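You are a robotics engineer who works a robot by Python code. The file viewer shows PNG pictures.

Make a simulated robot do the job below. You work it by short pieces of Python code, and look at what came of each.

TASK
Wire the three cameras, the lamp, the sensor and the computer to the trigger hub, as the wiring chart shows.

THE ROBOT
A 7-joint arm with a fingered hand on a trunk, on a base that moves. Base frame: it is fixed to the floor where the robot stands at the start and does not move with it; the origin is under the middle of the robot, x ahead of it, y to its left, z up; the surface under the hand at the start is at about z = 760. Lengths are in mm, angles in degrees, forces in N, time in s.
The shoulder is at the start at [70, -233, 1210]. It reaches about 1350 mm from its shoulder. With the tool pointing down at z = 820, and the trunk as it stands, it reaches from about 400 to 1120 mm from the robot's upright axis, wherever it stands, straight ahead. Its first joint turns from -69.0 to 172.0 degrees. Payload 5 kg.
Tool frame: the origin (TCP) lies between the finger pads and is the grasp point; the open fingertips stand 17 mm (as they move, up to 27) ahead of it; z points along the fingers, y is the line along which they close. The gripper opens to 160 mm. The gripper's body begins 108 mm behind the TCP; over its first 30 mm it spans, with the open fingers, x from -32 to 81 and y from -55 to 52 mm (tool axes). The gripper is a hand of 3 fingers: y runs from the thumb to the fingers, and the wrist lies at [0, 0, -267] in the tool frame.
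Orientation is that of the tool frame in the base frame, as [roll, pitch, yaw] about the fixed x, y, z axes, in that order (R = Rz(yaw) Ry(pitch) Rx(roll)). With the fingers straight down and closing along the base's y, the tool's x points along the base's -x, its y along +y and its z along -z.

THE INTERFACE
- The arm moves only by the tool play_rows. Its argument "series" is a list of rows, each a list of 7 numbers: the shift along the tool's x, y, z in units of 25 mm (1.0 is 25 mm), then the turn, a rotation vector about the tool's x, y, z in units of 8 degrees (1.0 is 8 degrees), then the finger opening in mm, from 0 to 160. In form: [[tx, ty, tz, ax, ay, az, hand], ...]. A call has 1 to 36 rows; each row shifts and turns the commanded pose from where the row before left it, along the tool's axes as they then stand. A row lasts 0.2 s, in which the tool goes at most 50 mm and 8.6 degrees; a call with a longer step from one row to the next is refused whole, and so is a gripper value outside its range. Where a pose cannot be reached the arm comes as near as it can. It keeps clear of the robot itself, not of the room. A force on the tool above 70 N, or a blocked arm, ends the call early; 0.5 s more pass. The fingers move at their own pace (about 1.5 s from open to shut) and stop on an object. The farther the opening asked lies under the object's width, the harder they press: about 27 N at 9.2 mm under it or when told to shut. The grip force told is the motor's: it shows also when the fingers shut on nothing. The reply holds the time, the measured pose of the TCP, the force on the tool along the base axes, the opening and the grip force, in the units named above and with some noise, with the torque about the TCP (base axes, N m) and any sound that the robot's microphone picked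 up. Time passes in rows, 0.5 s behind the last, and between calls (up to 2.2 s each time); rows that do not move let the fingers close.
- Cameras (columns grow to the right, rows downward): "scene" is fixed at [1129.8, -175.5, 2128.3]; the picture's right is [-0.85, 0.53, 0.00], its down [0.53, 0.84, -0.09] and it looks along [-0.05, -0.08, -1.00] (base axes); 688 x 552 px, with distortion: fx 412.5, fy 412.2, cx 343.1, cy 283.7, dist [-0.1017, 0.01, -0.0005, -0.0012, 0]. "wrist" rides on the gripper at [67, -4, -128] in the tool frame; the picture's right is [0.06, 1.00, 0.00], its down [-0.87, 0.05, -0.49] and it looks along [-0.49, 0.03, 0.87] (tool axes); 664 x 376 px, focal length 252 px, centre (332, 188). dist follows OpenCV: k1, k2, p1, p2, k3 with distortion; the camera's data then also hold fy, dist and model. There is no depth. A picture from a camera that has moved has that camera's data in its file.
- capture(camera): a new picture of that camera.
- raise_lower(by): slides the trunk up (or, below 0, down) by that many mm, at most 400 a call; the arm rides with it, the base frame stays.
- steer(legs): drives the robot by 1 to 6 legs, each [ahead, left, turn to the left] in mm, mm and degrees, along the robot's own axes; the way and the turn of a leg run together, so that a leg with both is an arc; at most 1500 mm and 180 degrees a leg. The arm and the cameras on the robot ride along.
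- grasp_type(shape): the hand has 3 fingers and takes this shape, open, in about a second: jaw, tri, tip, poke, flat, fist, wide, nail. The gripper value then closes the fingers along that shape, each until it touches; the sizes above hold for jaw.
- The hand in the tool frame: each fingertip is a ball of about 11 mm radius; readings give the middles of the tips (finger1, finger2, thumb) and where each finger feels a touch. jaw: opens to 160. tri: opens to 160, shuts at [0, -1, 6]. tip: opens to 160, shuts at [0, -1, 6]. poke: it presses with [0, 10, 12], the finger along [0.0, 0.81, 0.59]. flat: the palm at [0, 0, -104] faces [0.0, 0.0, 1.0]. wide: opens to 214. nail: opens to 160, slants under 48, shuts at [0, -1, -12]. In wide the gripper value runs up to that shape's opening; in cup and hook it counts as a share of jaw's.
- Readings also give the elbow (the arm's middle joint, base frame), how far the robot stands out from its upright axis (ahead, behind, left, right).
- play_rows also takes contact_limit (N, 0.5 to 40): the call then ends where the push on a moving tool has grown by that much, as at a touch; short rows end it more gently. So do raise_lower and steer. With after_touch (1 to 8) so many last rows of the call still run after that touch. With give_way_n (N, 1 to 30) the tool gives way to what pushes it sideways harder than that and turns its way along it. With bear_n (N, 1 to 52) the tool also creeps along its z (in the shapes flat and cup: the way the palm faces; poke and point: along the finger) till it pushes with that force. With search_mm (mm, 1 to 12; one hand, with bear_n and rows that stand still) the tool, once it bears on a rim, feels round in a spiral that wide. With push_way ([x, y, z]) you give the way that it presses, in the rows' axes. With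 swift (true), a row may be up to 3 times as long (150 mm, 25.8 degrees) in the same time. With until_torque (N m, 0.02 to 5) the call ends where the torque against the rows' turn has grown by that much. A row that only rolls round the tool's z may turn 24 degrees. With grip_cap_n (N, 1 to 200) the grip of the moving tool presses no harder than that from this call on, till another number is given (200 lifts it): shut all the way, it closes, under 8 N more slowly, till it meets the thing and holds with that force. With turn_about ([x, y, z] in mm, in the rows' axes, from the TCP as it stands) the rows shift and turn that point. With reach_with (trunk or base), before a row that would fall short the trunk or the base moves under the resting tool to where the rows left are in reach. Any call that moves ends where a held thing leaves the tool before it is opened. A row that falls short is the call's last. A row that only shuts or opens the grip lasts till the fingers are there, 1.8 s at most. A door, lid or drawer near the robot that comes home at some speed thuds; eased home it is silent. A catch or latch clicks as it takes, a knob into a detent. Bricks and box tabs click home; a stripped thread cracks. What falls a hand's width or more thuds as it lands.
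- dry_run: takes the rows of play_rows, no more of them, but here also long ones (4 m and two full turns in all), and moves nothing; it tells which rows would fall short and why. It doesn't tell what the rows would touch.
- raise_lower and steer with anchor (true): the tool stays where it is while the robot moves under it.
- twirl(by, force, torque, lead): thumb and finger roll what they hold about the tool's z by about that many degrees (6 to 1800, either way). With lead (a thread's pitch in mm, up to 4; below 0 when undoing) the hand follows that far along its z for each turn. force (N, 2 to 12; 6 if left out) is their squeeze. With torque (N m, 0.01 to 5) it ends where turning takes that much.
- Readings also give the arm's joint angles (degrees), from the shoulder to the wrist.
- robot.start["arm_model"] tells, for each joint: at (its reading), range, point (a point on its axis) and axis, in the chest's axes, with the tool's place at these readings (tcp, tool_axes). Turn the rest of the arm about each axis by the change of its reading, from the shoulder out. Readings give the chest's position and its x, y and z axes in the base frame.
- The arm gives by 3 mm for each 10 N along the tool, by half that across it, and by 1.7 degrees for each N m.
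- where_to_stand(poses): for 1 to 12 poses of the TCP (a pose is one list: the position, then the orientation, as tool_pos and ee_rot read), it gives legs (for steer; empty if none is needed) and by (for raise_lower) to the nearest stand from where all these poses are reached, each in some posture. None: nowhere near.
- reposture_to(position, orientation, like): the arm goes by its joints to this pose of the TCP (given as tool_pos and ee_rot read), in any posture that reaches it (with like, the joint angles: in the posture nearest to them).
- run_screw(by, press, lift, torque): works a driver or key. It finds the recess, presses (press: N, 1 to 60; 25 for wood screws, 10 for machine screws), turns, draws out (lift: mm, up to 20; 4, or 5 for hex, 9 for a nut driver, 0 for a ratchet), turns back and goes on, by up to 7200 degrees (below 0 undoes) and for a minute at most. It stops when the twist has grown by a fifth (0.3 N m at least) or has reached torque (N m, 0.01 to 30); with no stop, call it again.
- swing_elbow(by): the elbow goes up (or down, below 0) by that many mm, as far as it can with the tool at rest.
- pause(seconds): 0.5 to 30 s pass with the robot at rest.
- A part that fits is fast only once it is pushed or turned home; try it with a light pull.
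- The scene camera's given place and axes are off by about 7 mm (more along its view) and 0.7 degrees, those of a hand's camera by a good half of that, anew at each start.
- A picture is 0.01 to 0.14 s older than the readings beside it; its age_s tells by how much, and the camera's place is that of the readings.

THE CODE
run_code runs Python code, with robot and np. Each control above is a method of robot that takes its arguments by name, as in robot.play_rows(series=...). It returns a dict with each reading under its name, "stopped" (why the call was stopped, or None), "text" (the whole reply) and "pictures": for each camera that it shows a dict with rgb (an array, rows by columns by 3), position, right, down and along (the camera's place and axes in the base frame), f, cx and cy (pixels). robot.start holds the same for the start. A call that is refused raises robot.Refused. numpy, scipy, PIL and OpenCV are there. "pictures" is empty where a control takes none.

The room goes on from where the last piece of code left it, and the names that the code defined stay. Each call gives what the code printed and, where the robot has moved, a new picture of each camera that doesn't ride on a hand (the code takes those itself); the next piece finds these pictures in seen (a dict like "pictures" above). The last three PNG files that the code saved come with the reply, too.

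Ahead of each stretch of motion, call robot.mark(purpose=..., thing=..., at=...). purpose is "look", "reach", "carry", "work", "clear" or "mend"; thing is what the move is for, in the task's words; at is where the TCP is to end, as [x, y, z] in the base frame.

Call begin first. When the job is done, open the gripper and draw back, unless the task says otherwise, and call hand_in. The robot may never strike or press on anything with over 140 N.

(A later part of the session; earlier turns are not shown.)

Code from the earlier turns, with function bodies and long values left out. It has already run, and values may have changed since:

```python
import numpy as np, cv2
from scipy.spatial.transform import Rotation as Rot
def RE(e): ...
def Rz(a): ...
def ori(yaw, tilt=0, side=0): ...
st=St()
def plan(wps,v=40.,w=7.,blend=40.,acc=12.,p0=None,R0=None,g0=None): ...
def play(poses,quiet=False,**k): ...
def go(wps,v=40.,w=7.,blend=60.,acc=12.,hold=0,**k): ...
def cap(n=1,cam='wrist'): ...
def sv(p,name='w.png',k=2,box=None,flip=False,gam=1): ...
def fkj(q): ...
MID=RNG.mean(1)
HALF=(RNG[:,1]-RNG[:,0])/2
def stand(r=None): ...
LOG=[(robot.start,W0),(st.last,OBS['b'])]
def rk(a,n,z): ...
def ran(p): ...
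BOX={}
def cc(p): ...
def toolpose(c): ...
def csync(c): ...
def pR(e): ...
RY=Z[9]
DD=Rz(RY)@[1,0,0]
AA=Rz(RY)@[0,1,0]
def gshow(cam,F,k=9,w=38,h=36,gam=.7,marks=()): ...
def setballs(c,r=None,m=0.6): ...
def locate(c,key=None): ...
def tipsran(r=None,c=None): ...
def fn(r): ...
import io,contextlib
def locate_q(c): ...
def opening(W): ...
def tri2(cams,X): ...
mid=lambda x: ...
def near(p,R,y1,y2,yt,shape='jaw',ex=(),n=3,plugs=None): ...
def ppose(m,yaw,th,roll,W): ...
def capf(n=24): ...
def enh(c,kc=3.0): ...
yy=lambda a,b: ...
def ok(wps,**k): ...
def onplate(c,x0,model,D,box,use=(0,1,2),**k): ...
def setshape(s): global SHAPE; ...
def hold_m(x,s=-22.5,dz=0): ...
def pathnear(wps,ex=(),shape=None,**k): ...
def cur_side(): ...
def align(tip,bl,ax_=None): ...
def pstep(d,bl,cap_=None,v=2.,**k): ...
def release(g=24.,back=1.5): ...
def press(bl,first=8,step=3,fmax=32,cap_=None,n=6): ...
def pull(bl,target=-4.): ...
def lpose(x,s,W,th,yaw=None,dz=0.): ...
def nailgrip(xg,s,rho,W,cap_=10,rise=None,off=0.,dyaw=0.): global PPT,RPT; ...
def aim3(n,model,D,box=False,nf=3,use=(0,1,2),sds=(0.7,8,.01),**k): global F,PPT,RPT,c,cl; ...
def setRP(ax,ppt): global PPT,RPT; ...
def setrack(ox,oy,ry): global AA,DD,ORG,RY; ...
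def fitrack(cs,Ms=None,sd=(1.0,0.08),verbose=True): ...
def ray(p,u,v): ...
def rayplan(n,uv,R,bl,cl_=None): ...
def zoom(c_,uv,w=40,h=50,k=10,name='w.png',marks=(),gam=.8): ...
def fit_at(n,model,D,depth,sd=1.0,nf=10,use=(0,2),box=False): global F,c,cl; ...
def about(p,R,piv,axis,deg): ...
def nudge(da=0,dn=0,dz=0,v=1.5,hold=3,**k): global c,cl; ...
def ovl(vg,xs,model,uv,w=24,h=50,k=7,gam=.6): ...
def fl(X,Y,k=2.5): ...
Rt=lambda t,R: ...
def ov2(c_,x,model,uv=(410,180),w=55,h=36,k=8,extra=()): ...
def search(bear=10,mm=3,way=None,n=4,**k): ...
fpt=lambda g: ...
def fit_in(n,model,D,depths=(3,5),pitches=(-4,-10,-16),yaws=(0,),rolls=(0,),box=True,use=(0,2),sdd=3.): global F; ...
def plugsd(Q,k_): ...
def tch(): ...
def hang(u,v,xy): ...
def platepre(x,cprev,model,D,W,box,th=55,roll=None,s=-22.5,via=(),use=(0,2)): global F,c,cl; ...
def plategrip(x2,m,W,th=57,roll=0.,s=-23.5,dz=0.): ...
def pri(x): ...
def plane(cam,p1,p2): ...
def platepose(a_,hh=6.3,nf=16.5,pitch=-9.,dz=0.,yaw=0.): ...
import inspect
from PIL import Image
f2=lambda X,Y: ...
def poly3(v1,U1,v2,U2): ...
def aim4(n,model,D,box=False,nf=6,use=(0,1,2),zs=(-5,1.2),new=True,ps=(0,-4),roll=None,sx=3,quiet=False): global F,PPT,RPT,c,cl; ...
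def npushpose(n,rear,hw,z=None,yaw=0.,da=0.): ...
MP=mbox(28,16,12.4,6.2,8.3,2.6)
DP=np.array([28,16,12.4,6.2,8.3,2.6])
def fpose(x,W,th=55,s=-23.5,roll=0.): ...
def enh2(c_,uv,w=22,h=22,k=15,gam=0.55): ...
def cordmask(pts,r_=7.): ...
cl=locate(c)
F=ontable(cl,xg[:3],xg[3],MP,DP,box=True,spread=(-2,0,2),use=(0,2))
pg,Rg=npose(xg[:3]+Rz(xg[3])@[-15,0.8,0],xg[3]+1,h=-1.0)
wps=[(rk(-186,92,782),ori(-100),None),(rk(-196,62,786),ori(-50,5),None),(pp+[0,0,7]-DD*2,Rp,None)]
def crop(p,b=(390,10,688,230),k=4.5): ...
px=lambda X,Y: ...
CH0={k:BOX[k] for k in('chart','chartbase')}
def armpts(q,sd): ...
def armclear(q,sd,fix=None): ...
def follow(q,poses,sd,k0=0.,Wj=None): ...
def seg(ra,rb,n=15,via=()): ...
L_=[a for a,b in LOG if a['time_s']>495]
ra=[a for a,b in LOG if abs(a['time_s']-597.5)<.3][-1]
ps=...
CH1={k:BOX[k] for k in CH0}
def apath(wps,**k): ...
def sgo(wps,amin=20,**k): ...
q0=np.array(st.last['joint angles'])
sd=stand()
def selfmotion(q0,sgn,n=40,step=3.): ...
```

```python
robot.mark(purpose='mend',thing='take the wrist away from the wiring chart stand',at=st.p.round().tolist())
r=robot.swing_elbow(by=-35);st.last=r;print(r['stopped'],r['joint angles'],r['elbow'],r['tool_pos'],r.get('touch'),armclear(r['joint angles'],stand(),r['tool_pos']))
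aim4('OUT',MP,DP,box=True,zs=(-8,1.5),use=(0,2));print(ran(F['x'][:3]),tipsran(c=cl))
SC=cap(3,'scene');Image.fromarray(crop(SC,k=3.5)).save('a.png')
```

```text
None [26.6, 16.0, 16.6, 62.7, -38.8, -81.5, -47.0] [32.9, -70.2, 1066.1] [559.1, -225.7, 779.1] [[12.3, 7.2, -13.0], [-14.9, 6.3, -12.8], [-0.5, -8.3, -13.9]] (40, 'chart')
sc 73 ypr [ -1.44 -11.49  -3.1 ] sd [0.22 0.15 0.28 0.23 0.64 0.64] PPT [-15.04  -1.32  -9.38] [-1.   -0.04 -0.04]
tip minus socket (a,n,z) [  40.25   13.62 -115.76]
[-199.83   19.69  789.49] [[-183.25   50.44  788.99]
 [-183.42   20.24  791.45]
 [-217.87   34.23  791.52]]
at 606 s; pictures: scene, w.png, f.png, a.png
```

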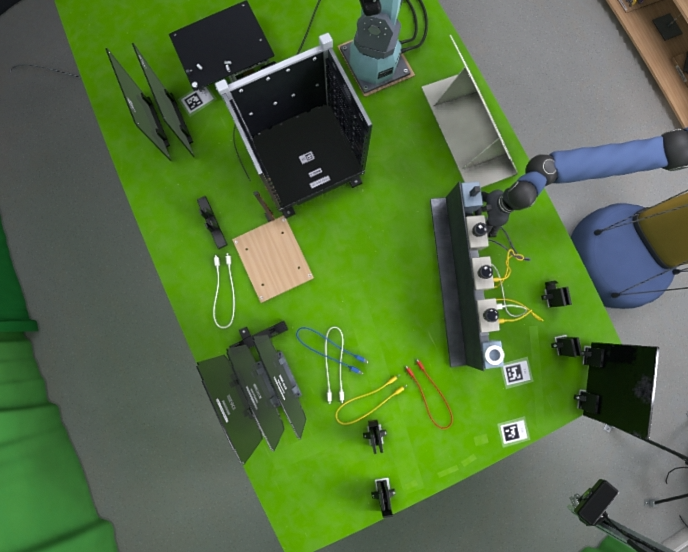

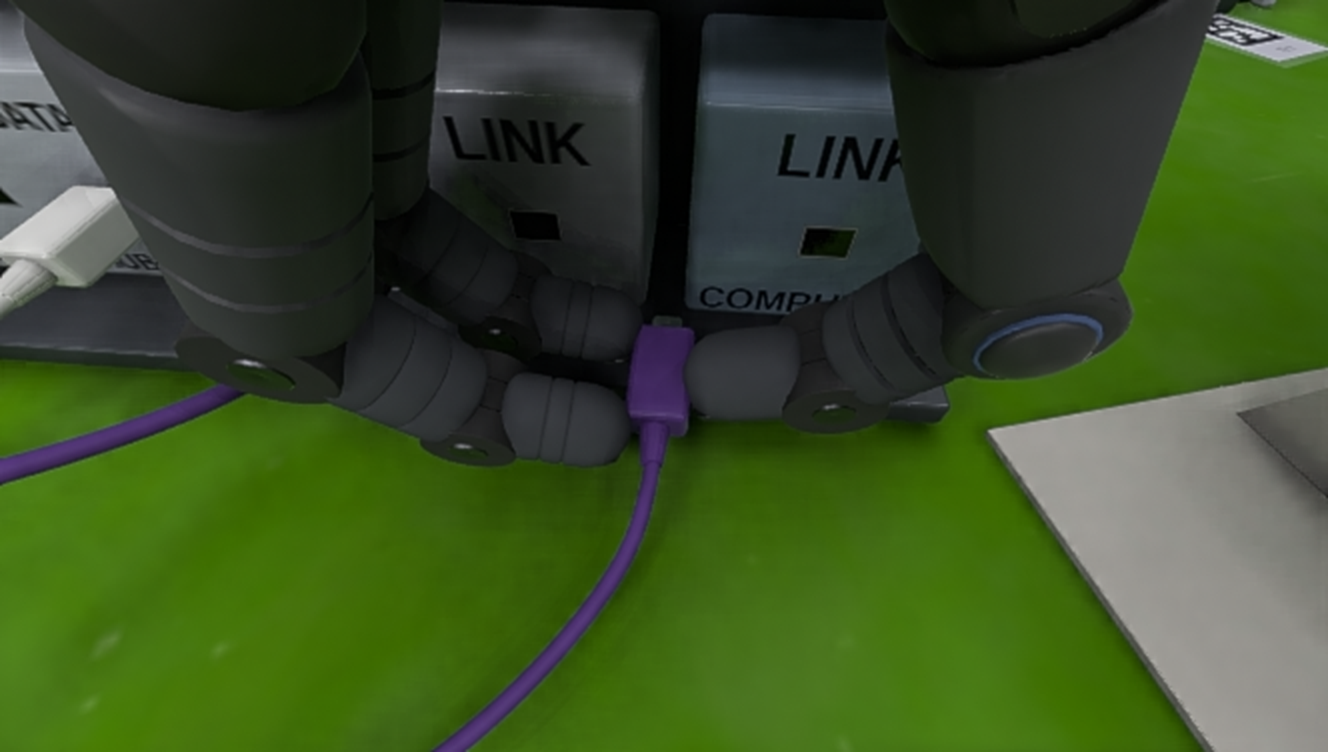

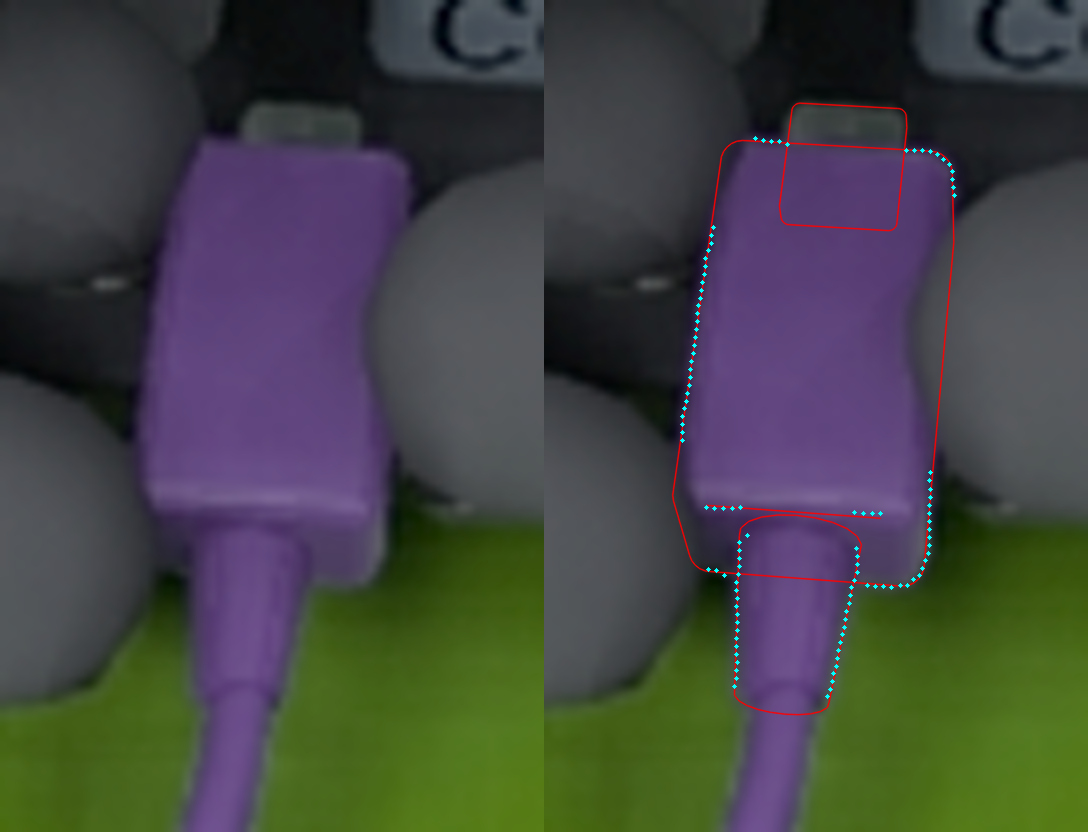

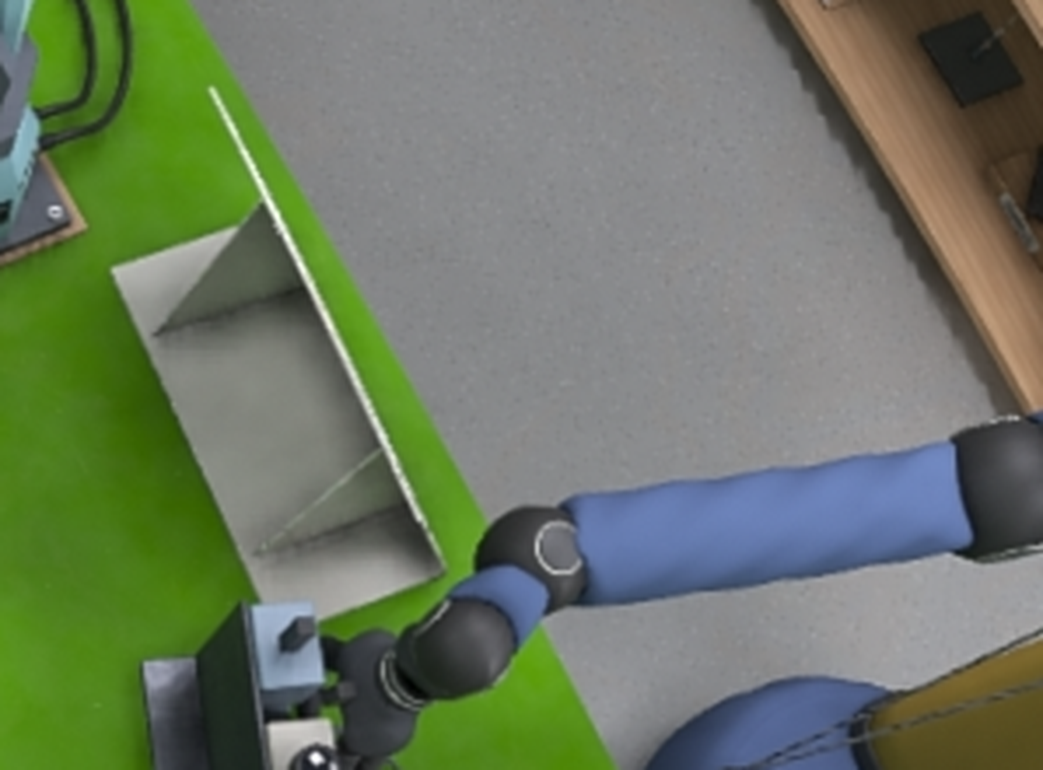

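```python
sgo.__defaults__=(32,)
robot.mark(purpose='carry',thing='purple lead plug: rest its nose on the foot plate for a new grip',at=(st.p+DD*4-[0,0,8]).round().tolist())
r=go([(st.p+DD*4-[0,0,3],None,None),(st.p+DD*4-[0,0,8],None,None)],v=3,acc=3,blend=1,hold=2,quiet=True);print(fn(r),r.get('touch'))
r=play([(st.p,st.R,24.)],quiet=True);print(fn(r),r.get('touch'),r['fingertips'])
c=capf(8);cl=locate(c);LOG.append((st.last,c));x0=np.r_[rk(-200,16,780),RY,-9,0]
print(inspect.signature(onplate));F=onplate(cl,x0,MP,DP,True,use=(0,2));xpl=F['x'].copy();cprev=cl
```

```text
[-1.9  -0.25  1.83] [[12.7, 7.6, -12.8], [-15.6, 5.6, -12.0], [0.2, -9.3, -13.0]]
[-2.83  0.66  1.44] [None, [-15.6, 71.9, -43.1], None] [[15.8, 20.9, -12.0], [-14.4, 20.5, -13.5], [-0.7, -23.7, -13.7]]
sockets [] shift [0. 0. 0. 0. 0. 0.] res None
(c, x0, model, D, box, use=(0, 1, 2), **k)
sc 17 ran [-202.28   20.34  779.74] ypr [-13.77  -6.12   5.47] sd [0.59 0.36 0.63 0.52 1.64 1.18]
at 609 s; pictures: scene, f.png
```

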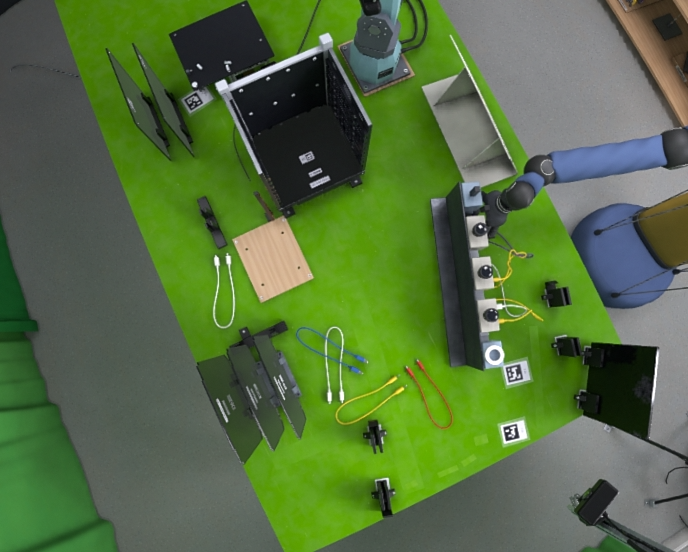

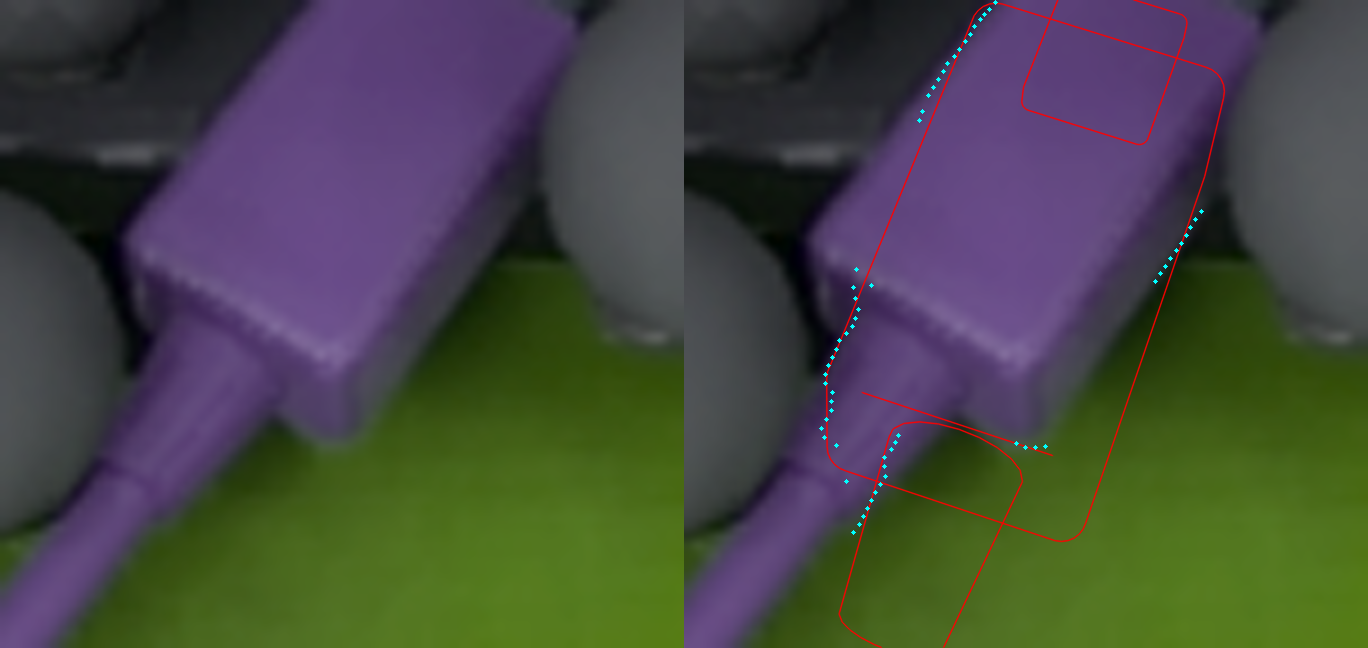

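```python
sv(c,'w.png',2,flip=True)
Fs=[]
for a0,n0 in ((-205,14),(-208,17),(-203,11)):
    with contextlib.redirect_stdout(io.StringIO()): Fs.append(onplate(cl,np.r_[rk(a0,n0,780),RY-30,-5,0],MP,DP,True,use=(0,2)))
F=max(Fs,key=lambda F:F['sc']);xpl=F['x'].copy();print(F['sc'],ran(xpl[:3]),xpl[3:]-[RY,0,0]);Image.fromarray(gshow(cc(cl),F,w=42,h=46,k=7)).save('f.png');print(tipsran(c=cl))
```

```text
109.97137583008626 [-206.57   15.92  781.14] [-29.96  -8.65   4.7 ]
[[-177.38   45.37  781.19]
 [-177.33   15.82  787.6 ]
 [-221.73   28.65  785.4 ]]
at 609 s; pictures: w.png, f.png
```

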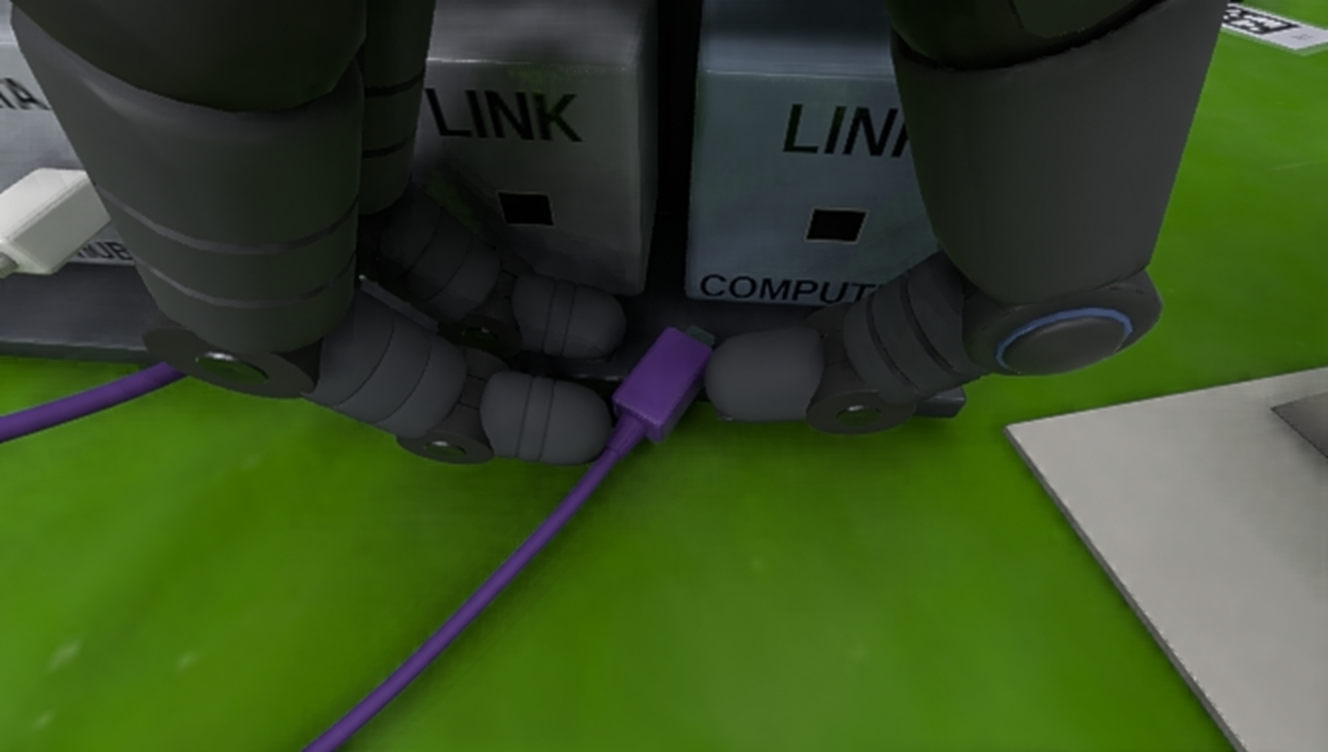

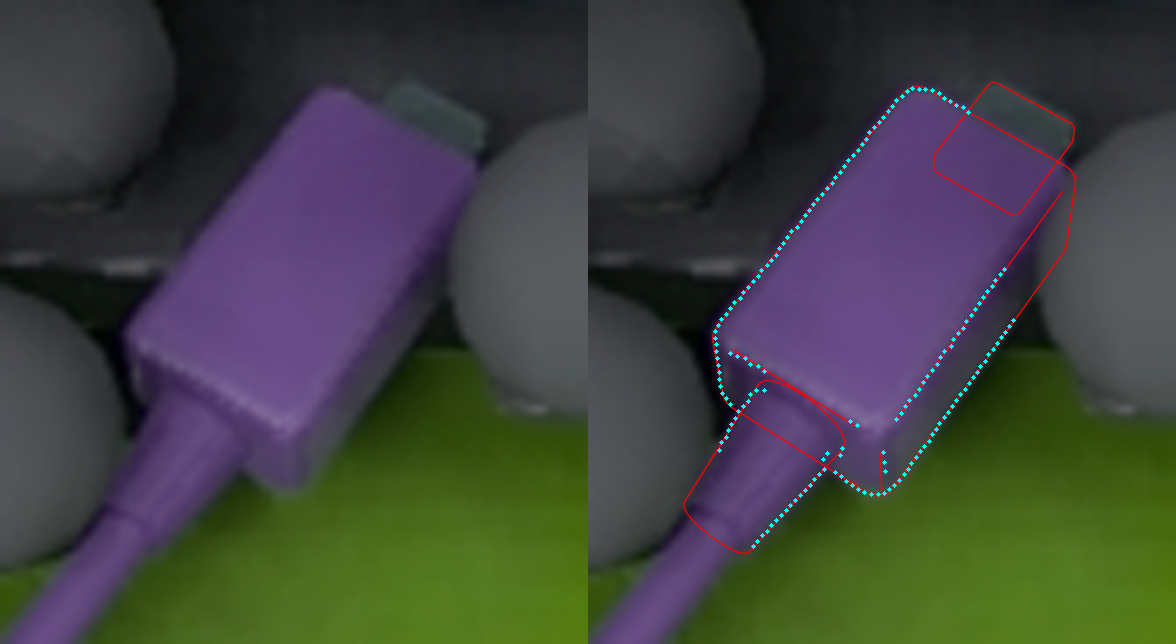

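```python
g=opening(16)+1
for dy in (0,10,16):
  for th in (55,65):
    for s,dz,ro in ((-24,0,5),(-24,2,8),(-25,2.5,12)):
        pg,Rg,hg=ppose(hold_m(xpl,s,dz),xpl[3]+dy,th,ro,16)
        print(dy,th,s,dz,ro,near(pg,Rg,g/2+10.5,g/2+10.5,-g/2-11,'jaw',n=3),near(pg,Rg,16,5,-15.5,'jaw',n=1))
```

```text
0 55 -24 0 5 [(-2.7, 'plate', 'f1nail'), (2.4, 'table', 'thnail'), (5.2, 'H_SENS', 'f11.75')] [(-2.1, 'plate', 'f10.0')]
0 55 -24 2 8 [(0.4, 'plate', 'f1nail'), (3.4, 'table', 'thnail'), (8.0, 'hub', 'f21.0')] [(0.5, 'plate', 'f10.0')]
0 55 -25 2.5 12 [(2.2, 'plate', 'f1nail'), (2.3, 'table', 'th0.0'), (10.5, 'hub', 'f21.0')] [(1.4, 'plate', 'f1nail')]
0 65 -24 0 5 [(-1.6, 'plate', 'f1nail'), (2.6, 'table', 'th0.0'), (2.9, 'H_SENS', 'f11.75')] [(-2.2, 'plate', 'f10.0')]
0 65 -24 2 8 [(1.5, 'plate', 'f1nail'), (3.3, 'table', 'th0.0'), (6.2, 'H_SENS', 'f11.75')] [(-0.7, 'plate', 'f1nail')]
0 65 -25 2.5 12 [(2.1, 'table', 'th0.0'), (3.4, 'plate', 'f1nail'), (10.4, 'H_SENS', 'f11.75')] [(0.2, 'plate', 'f1nail')]
10 55 -24 0 5 [(0.0, 'plate', 'f10.0'), (2.4, 'table', 'thnail'), (8.2, 'hub', 'f20.0')] [(-0.1, 'plate', 'f10.0')]
10 55 -24 2 8 [(0.5, 'plate', 'f1nail'), (3.4, 'table', 'thnail'), (8.9, 'hub', 'f20.0')] [(2.1, 'plate', 'f10.0')]
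10 55 -25 2.5 12 [(2.3, 'table', 'th0.0'), (2.5, 'plate', 'f1nail'), (10.4, 'hub', 'f20.0')] [(3.9, 'plate', 'f1nail')]
10 65 -24 0 5 [(-1.1, 'plate', 'f1nail'), (2.6, 'table', 'th0.0'), (10.7, 'H_SENS', 'f11.5')] [(-0.2, 'plate', 'f10.0')]
10 65 -24 2 8 [(1.5, 'plate', 'f1nail'), (3.3, 'table', 'th0.0'), (12.6, 'H_SENS', 'f11.5')] [(1.5, 'plate', 'f1nail')]
10 65 -25 2.5 12 [(2.1, 'table', 'th0.0'), (3.4, 'plate', 'f1nail'), (14.8, 'hub', 'f20.0')] [(2.2, 'plate', 'f1nail')]
16 55 -24 0 5 [(1.3, 'plate', 'f10.0'), (2.4, 'table', 'thnail'), (8.5, 'hub', 'f20.0')] [(1.3, 'plate', 'f10.0')]
16 55 -24 2 8 [(2.4, 'plate', 'f1nail'), (3.4, 'table', 'thnail'), (9.1, 'hub', 'f20.0')] [(3.3, 'plate', 'f10.0')]
16 55 -25 2.5 12 [(2.3, 'table', 'th0.0'), (3.9, 'plate', 'f1nail'), (10.4, 'hub', 'f20.0')] [(3.8, 'plate', 'thnail')]
16 65 -24 0 5 [(0.8, 'plate', 'f1nail'), (2.6, 'table', 'th0.0'), (12.9, 'hub', 'f20.0')] [(1.3, 'plate', 'f10.0')]
16 65 -24 2 8 [(1.8, 'plate', 'f1nail'), (3.3, 'table', 'th0.0'), (13.5, 'hub', 'f20.0')] [(3.0, 'plate', 'f1nail')]
16 65 -25 2.5 12 [(2.1, 'table', 'th0.0'), (3.8, 'plate', 'f1nail'), (14.9, 'hub', 'f20.0')] [(3.8, 'plate', 'f1nail')]
at 609 s; pictures: none, as the robot has not moved
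```

```python
csync(cl)
p1,R1=rk(-190,85,835),ori(RY-5,30)
print(near(p1,R1,90.5,90.5,-91,'jaw',n=3))
robot.mark(purpose='reach',thing='purple lead plug on the foot plate',at=hold_m(xpl,-24).round().tolist())
wps=[(st.p-st.R[:,2]*20-AA*1.5,None,None),(st.p-st.R[:,2]*32-AA*3-DD*12,None,None),(p1,R1,None)];print(pathnear(wps,v=14,blend=10))
r=sgo(wps,v=16,acc=5,blend=10,quiet=True)
setshape('jaw')
c=capf(6);cl=locate(c);LOG.append((st.last,c));sv(c,'w.png',2,flip=True)
Fs=[]
for a0,n0,y0 in ((-206.5,16,-30),(-210,16,-38),(-214,17,-46)):
    with contextlib.redirect_stdout(io.StringIO()): Fs.append(onplate(cl,np.r_[rk(a0,n0,780),RY+y0,-8,3],MP,DP,True,use=(0,2)))
F=max(Fs,key=lambda F:F['sc']);xpl=F['x'].copy();print(F['sc'],ran(xpl[:3]),xpl[3:]-[RY,0,0]);Image.fromarray(gshow(cc(cl),F,w=36,h=36,k=9)).save('f.png')
```

```text
[(25.1, 'H_SENS', 'f2nail'), (31.6, 'chartbase', 'th0.75'), (32.0, 'chart', 'th2.0')]
[('H_SENS', (1.6, 'f21.5')), ('hub', (7.1, 'f20.0')), ('plate', (12.5, 'th0.0')), ('tops', (20.9, 'palm'))]
8 clear (5, 'rack') | every row is in reach
arm ((33, 'chart'), 30, array([ 10.,  22.,   4.,  89., -25., -73., -36.]))
sockets ['C_DATA', 'OUT', 'H_LINK', 'PC'] shift [ 1.26  0.94 -0.14 -0.02  0.08  0.05] res 0.27040456265001467
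66.23769594168803 [-207.33   19.98  779.95] [-43.99  -8.06   9.31]
at 612 s; pictures: scene, w.png, f.png
```

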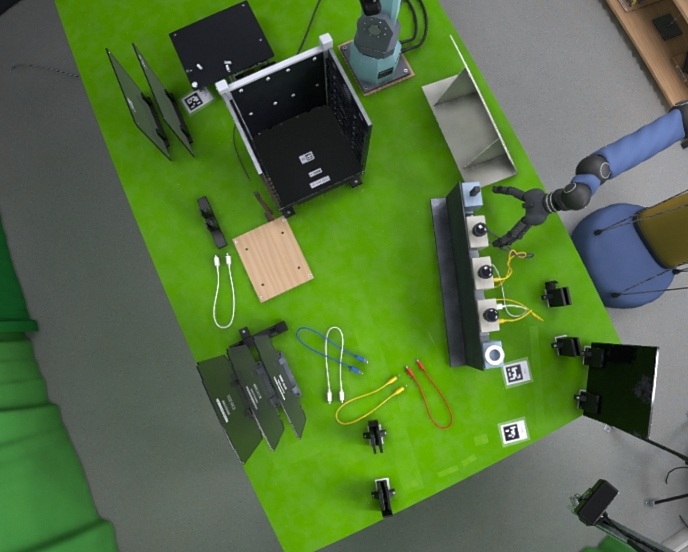

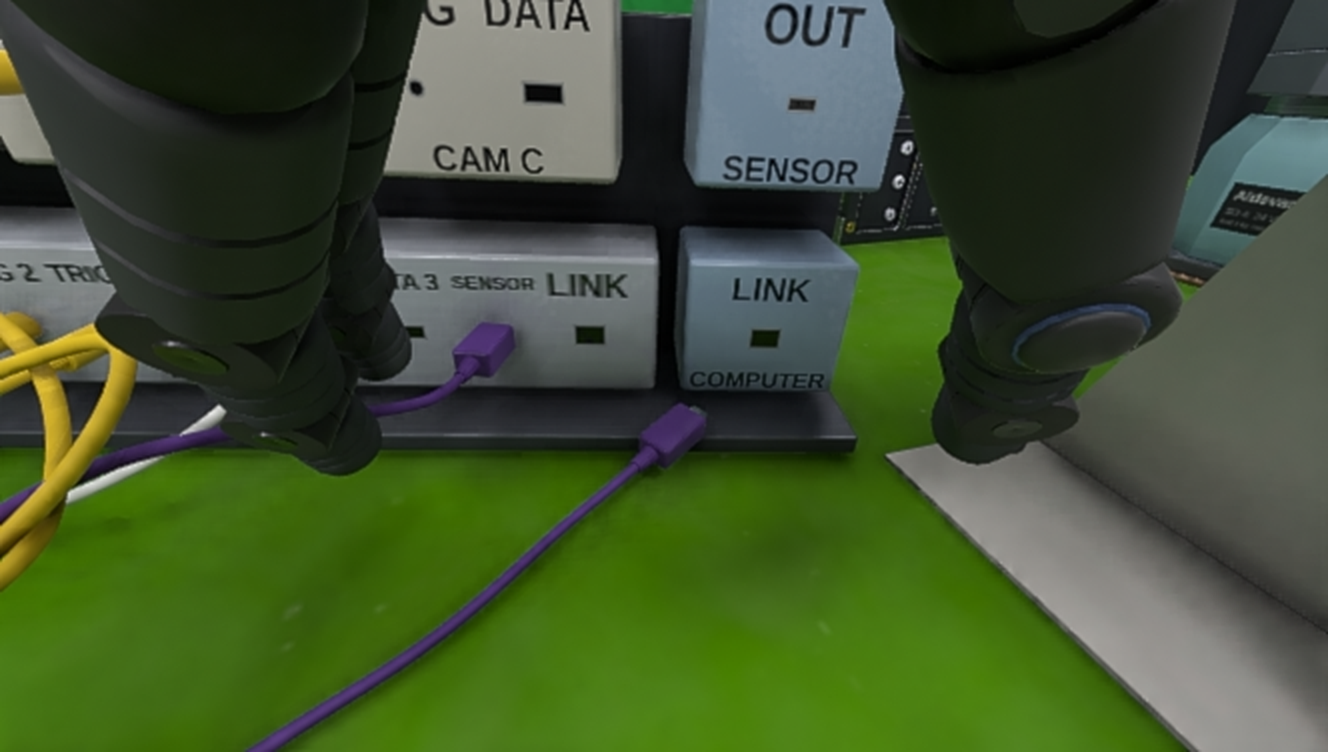

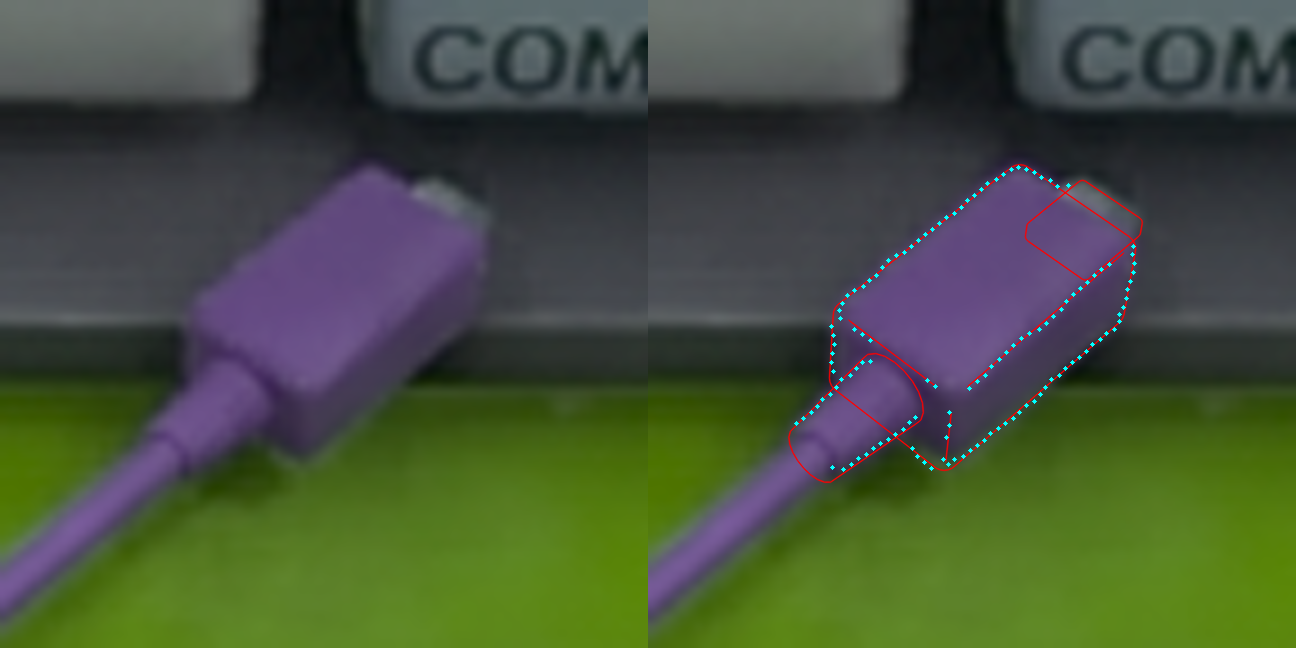

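```python
cprev=cl;csync(cl)
for dy in (5,10,15):
  for th in (50,58):
    for s,dz,ro in ((-24,1,12),(-24,2,13),(-24.5,2,17)):
        pg,Rg,hg=ppose(hold_m(xpl,s,dz),xpl[3]+dy,th,ro,16);B_=[(pR(xpl[3:]).T@(pg+Rg@t-xpl[:3])).round(1) for t in ([15,16.5,6.3],[0,-16.5,4.8])]
        print(dy,th,s,dz,ro,near(pg,Rg,g/2+10.5,g/2+10.5,-g/2-11,'jaw',n=3),near(pg,Rg,16,5,-15.5,'jaw',n=1),B_)
```

```text
5 50 -24 1 12 [(-0.5, 'plate', 'f1nail'), (-0.2, 'table', 'thnail'), (5.3, 'hub', 'f21.0')] [(-0.8, 'plate', 'f10.0')] [array([-25.1,  18.2,   2.1]), array([-23. , -17.9,  -0. ])]
5 50 -24 2 13 [(0.6, 'table', 'thnail'), (0.9, 'plate', 'f1nail'), (5.9, 'hub', 'f21.0')] [(-0.2, 'plate', 'f1nail')] [array([-25.1,  18.4,   3.4]), array([-23. , -17.7,   0.7])]
5 50 -24.5 2 17 [(-0.9, 'table', 'th0.0'), (2.4, 'plate', 'f1nail'), (8.3, 'hub', 'f21.0')] [(-0.1, 'plate', 'f1nail')] [array([-25.4,  18.2,   4.6]), array([-23.7, -17.6,  -0.6])]
5 58 -24 1 12 [(-0.1, 'table', 'th0.0'), (0.3, 'plate', 'f1nail'), (4.0, 'H_SENS', 'f11.75')] [(-1.3, 'plate', 'f1nail')] [array([-25.1,  18.2,   2. ]), array([-23. , -17.9,  -0. ])]
5 58 -24 2 13 [(0.5, 'table', 'th0.0'), (1.6, 'plate', 'f1nail'), (5.6, 'H_SENS', 'f11.75')] [(-1.3, 'plate', 'f1nail')] [array([-25.1,  18.4,   3.3]), array([-23. , -17.7,   0.7])]
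5 58 -24.5 2 17 [(-1.1, 'table', 'th0.0'), (3.1, 'plate', 'f1nail'), (9.1, 'H_SENS', 'f11.5')] [(-0.3, 'plate', 'f1nail')] [array([-25.4,  18.3,   4.6]), array([-23.7, -17.6,  -0.6])]
10 50 -24 1 12 [(-0.5, 'plate', 'f1nail'), (-0.2, 'table', 'thnail'), (6.1, 'hub', 'f21.0')] [(-0.3, 'plate', 'f10.0')] [array([-26.6,  18.1,   2.3]), array([-21.4, -17.8,  -0.3])]
10 50 -24 2 13 [(0.6, 'table', 'thnail'), (0.9, 'plate', 'f1nail'), (6.7, 'hub', 'f21.0')] [(0.9, 'plate', 'f1nail')] [array([-26.6,  18.2,   3.6]), array([-21.5, -17.6,   0.4])]
10 50 -24.5 2 17 [(-0.9, 'table', 'th0.0'), (2.4, 'plate', 'f1nail'), (8.8, 'hub', 'f21.0')] [(1.0, 'plate', 'f1nail')] [array([-26.8,  18.1,   4.8]), array([-22.2, -17.5,  -0.8])]
10 58 -24 1 12 [(-0.1, 'table', 'th0.0'), (0.3, 'plate', 'f1nail'), (6.5, 'H_SENS', 'f11.5')] [(-0.4, 'plate', 'f10.0')] [array([-26.6,  18.1,   2.3]), array([-21.4, -17.8,  -0.3])]
10 58 -24 2 13 [(0.5, 'table', 'th0.0'), (1.6, 'plate', 'f1nail'), (7.3, 'H_SENS', 'f11.5')] [(-0.3, 'plate', 'f1nail')] [array([-26.6,  18.2,   3.6]), array([-21.5, -17.6,   0.4])]
10 58 -24.5 2 17 [(-1.1, 'table', 'th0.0'), (3.1, 'plate', 'f1nail'), (10.5, 'H_SENS', 'f11.5')] [(-0.2, 'plate', 'f1nail')] [array([-26.8,  18.1,   4.8]), array([-22.2, -17.5,  -0.8])]
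15 50 -24 1 12 [(-0.5, 'plate', 'f1nail'), (-0.2, 'table', 'thnail'), (7.1, 'hub', 'f21.0')] [(0.4, 'plate', 'f10.0')] [array([-28.1,  17.8,   2.6]), array([-19.9, -17.5,  -0.5])]
15 50 -24 2 13 [(0.6, 'table', 'thnail'), (0.9, 'plate', 'f1nail'), (7.6, 'hub', 'f21.0')] [(1.5, 'plate', 'f10.0')] [array([-28.1,  17.9,   3.9]), array([-20. , -17.3,   0.2])]
15 50 -24.5 2 17 [(-0.9, 'table', 'th0.0'), (2.4, 'plate', 'f1nail'), (9.5, 'hub', 'f21.0')] [(2.2, 'plate', 'f1nail')] [array([-28.3,  17.8,   5.1]), array([-20.8, -17.2,  -1.1])]
15 58 -24 1 12 [(-0.1, 'table', 'th0.0'), (0.3, 'plate', 'f1nail'), (8.7, 'H_SENS', 'f11.5')] [(0.3, 'plate', 'f10.0')] [array([-28.1,  17.8,   2.6]), array([-20. , -17.5,  -0.5])]
15 58 -24 2 13 [(0.5, 'table', 'th0.0'), (1.6, 'plate', 'f1nail'), (9.5, 'H_SENS', 'f11.5')] [(0.7, 'plate', 'f1nail')] [array([-28.1,  17.9,   3.9]), array([-20. , -17.3,   0.2])]
15 58 -24.5 2 17 [(-1.1, 'table', 'th0.0'), (3.1, 'plate', 'f1nail'), (12.7, 'H_SENS', 'f11.5')] [(0.9, 'plate', 'f1nail')] [array([-28.3,  17.8,   5.1]), array([-20.8, -17.2,  -1.1])]
at 612 s; pictures: none, as the robot has not moved
```

```python
xq=xpl.copy();xq[3]+=8;xq[:3]+=hold_m(xpl,-23.5)-hold_m(xq,-23.5)
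pg,Rg,hg=ppose(hold_m(xq,-23.5,2),xq[3],55,12.5,16);g=opening(16)+3;st.g=g+6
bk=-Rz(xq[3])[:,0]
wps=[(pg+[0,0,38]-DD*25,Rg,g+6),(pg+[0,0,17]-DD*5,Rg,g)]
print(pathnear(wps,v=14,w=4.5,blend=12))
r=sgo(wps,v=14,w=4.5,acc=5,blend=12,hold=2,quiet=True);print(fn(r),r['fingertips'],r.get('touch'))
c=capf(8);LOG.append((st.last,c));cl=locate(c);sv(c,'w.png',2,flip=True);F=onplate(cl,xpl,MP,DP,True,use=(0,2));x2=F['x'].copy()
m=tri2([cc(cprev),cc(cl)],[mid(xpl),mid(x2)]);print('mid',ran(mid(xpl)),ran(mid(x2)),'tri',ran(m));csync(cl)
```

```text
[('hub', (13.2, 'f21.0')), ('H_SENS', (15.7, 'f11.25')), ('table', (17.3, 'th0.0')), ('tops', (30.3, 'f21.0'))]
18 clear (91, 'chart') | every row is in reach
arm ((115, 'holder1'), 32, array([ 16.,  27., -33.,  76.,  49., -57., -12.]))
[ 0.15 -0.07 -0.19] [[14.7, 23.9, 7.4], [-15.5, 22.1, 5.6], [0.1, -23.5, 3.9]] None
sockets ['OUT'] shift [-1.02  1.04 -0.13 -0.02 -0.01  0.01] res 0.012301433995673962
sc 73 ran [-210.1    17.17  780.18] ypr [-44.62 -10.03   5.21] sd [0.32 0.69 0.2  0.24 0.26 0.55]
mid [-197.71   29.95  777.99] [-200.42   26.98  777.75] tri [-197.48   31.19  779.27]
at 617 s; pictures: scene, w.png, f.png
```

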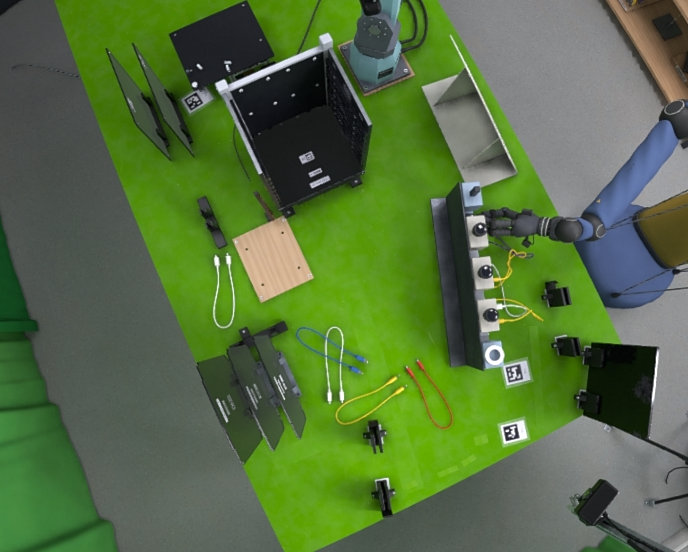

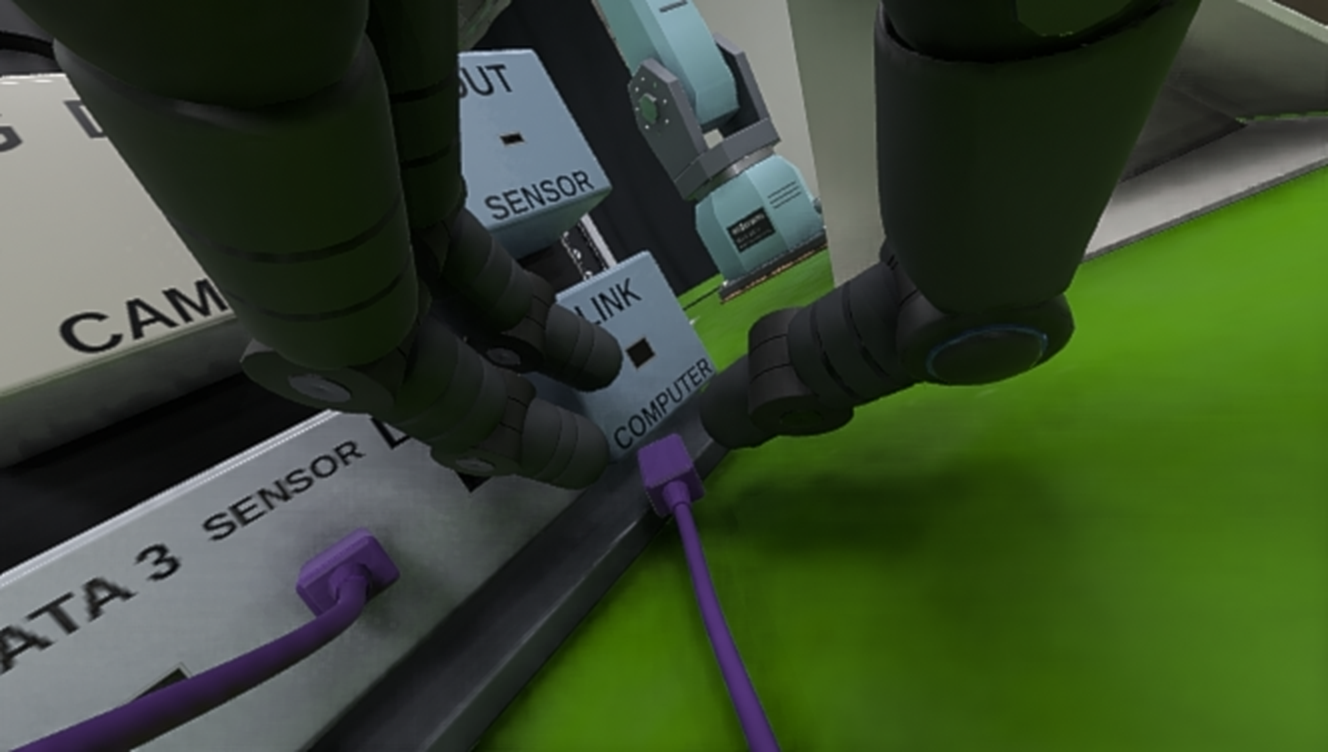

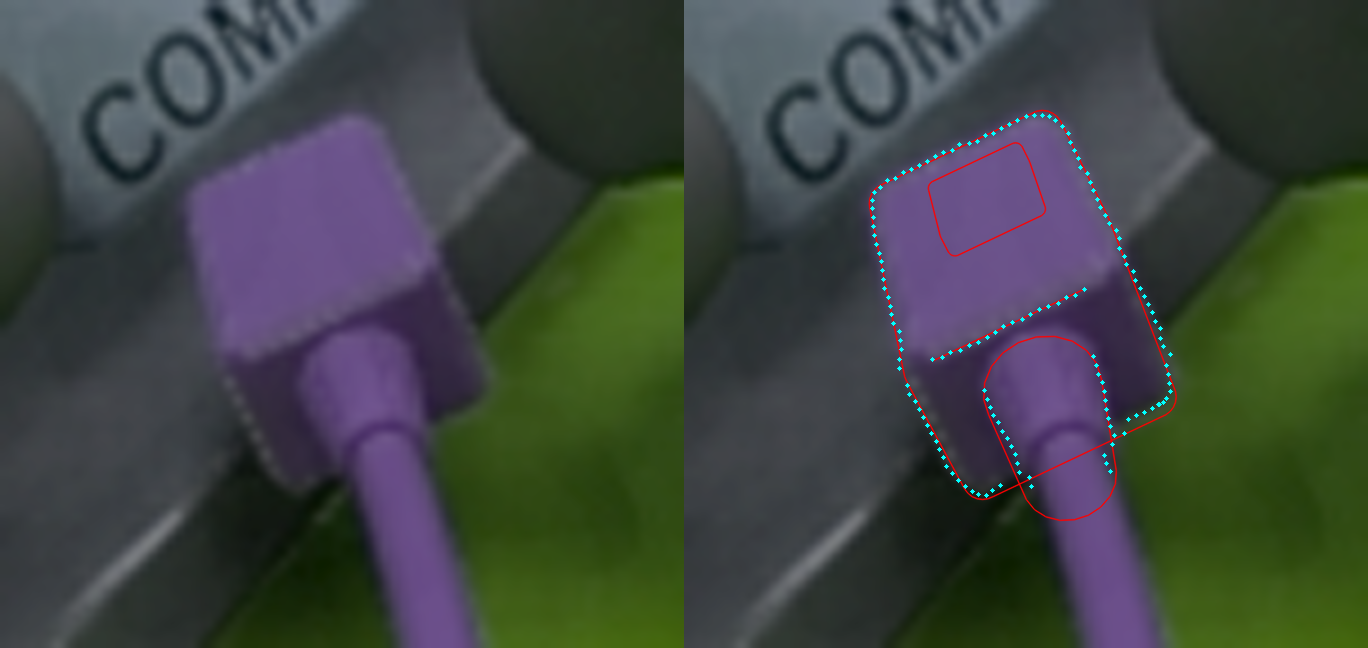

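```python
o=np.array(cc(cl)['position']);d=mid(x2)-o;d/=np.linalg.norm(d);mm=o+d*(((m+mid(xpl))/2-o)@d);print(ran(mm))
xr=x2.copy();xr[:3]+=mm-mid(x2);xr[4]=-9;xr[5]=7
xq=xr.copy();xq[3]+=7;xq[:3]+=hold_m(xr,-23.5)-hold_m(xq,-23.5)
pg,Rg,hg=ppose(hold_m(xq,-23.5,1.8)-Rz(xq[3])[:,1]*1.0,xq[3],55,12,16);g=st.g
print(near(pg,Rg,g/2+10.5,g/2+10.5,-g/2-11,'jaw',n=3),[(pR(xr[3:]).T@(pg+Rg@t-xr[:3])).round(1) for t in ([15,16.5,6.3],[0,-16.5,4.8])])
r=go([(pg+[0,0,6],Rg,None),(pg,Rg,None)],v=4,acc=3,blend=2,hold=2,quiet=True);print('down',fn(r),r.get('touch'))
c=capf(4);cl=locate_q(c);zoom(c,f2(655,430),w=45,h=40,k=10,name='z.png');
```

```text
[-197.79   30.46  779.23]
[(1.6, 'table', 'th0.0'), (2.7, 'plate', 'f1nail'), (7.7, 'H_SENS', 'f11.5')] [array([-25. ,  17.2,   3.8]), array([-21.8, -18.8,   0. ])]
down [-0.69  1.    4.11] [None, None, [6.7, -23.9, 17.9]]
at 618 s; pictures: scene, z.png
```

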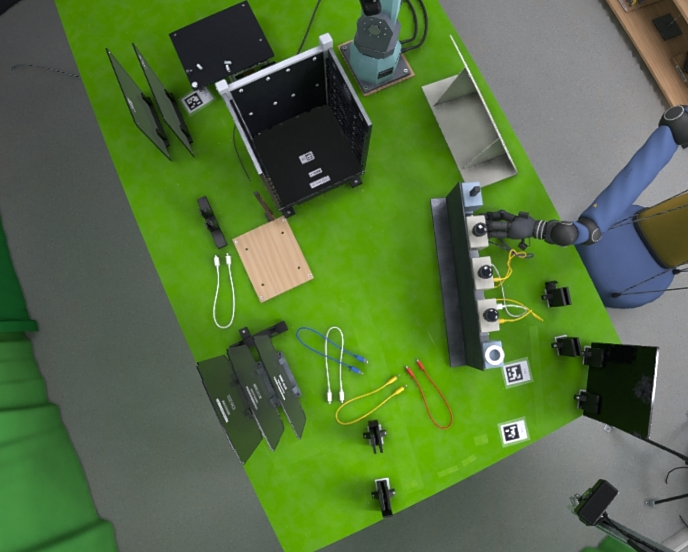

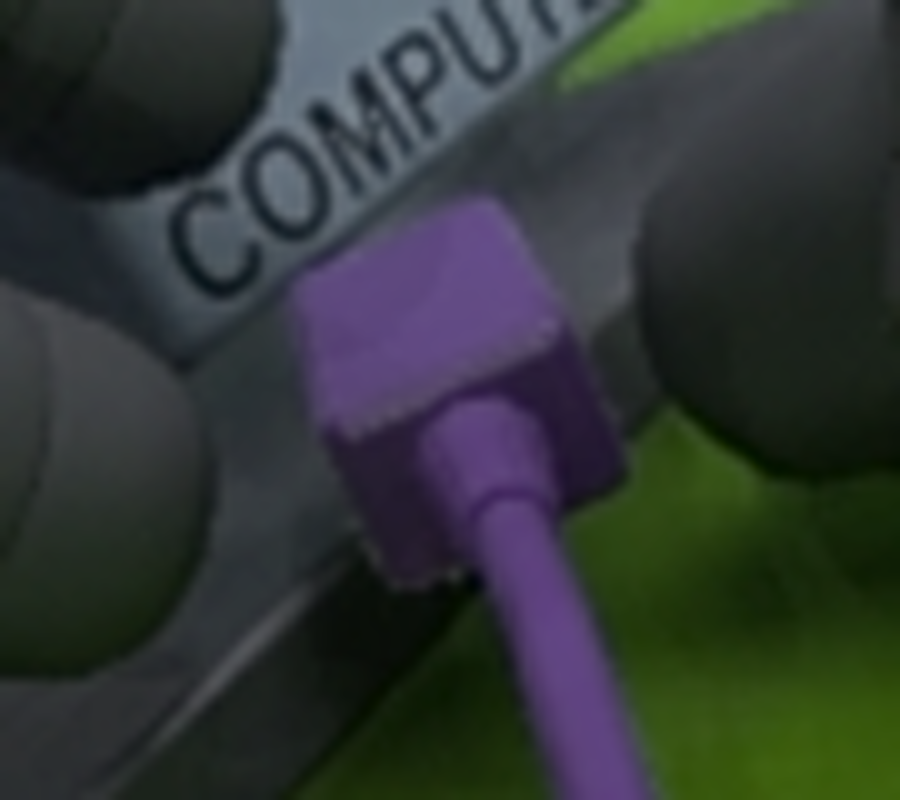

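```python
c=capf(8);cl=locate(c);setballs(cl)
F=onplate(cl,xr,MP,DP,True,use=(0,2));x3=F['x'].copy()
o=np.array(cc(cl)['position']);d=mid(x3)-o;d/=np.linalg.norm(d);m3=o+d*((mm-o)@d);print(ran(mid(x3)),ran(m3));x3[:3]+=m3-mid(x3)
pT,RT=toolpose(cl);print([(pR(x3[3:]).T@(pT+RT@np.array(t)-x3[:3])).round(1) for t in st.last['fingertips']],tipsran(c=cl),ran(pT),ran(st.p),tch())
print(near(pT,RT,*[t[1] for t in st.last['fingertips']],'jaw',n=4))
```

```text
sockets ['OUT', 'H_D3', 'PC'] shift [ 0.24 -0.18  0.13 -0.05  0.03  0.01] res 0.10872596097243559
sc 53 ran [-211.85   16.52  782.32] ypr [-45.62 -16.41   3.94] sd [0.24 0.61 0.15 0.27 0.31 0.58]
[-202.25   25.91  778.37] [-198.26   30.66  779.85]
[array([-23.4,  22.7,   9.7]), array([-0.9,  8.5, 24.1]), array([-23.9, -23.3,  -1.9])] [[-174.16   23.52  787.95]
 [-197.46   21.87  807.13]
 [-208.34   53.16  773.69]] [-195.03   41.99  788.44] [-195.47   41.54  787.62] [None, None, array([-209. ,   44.9,  761.3])]
[(2.8, 'table', 'th0.0'), (3.7, 'plate', 'f1nail'), (7.6, 'H_SENS', 'f11.5'), (9.4, 'hub', 'f21.0')]
at 618 s; pictures: f.png
```

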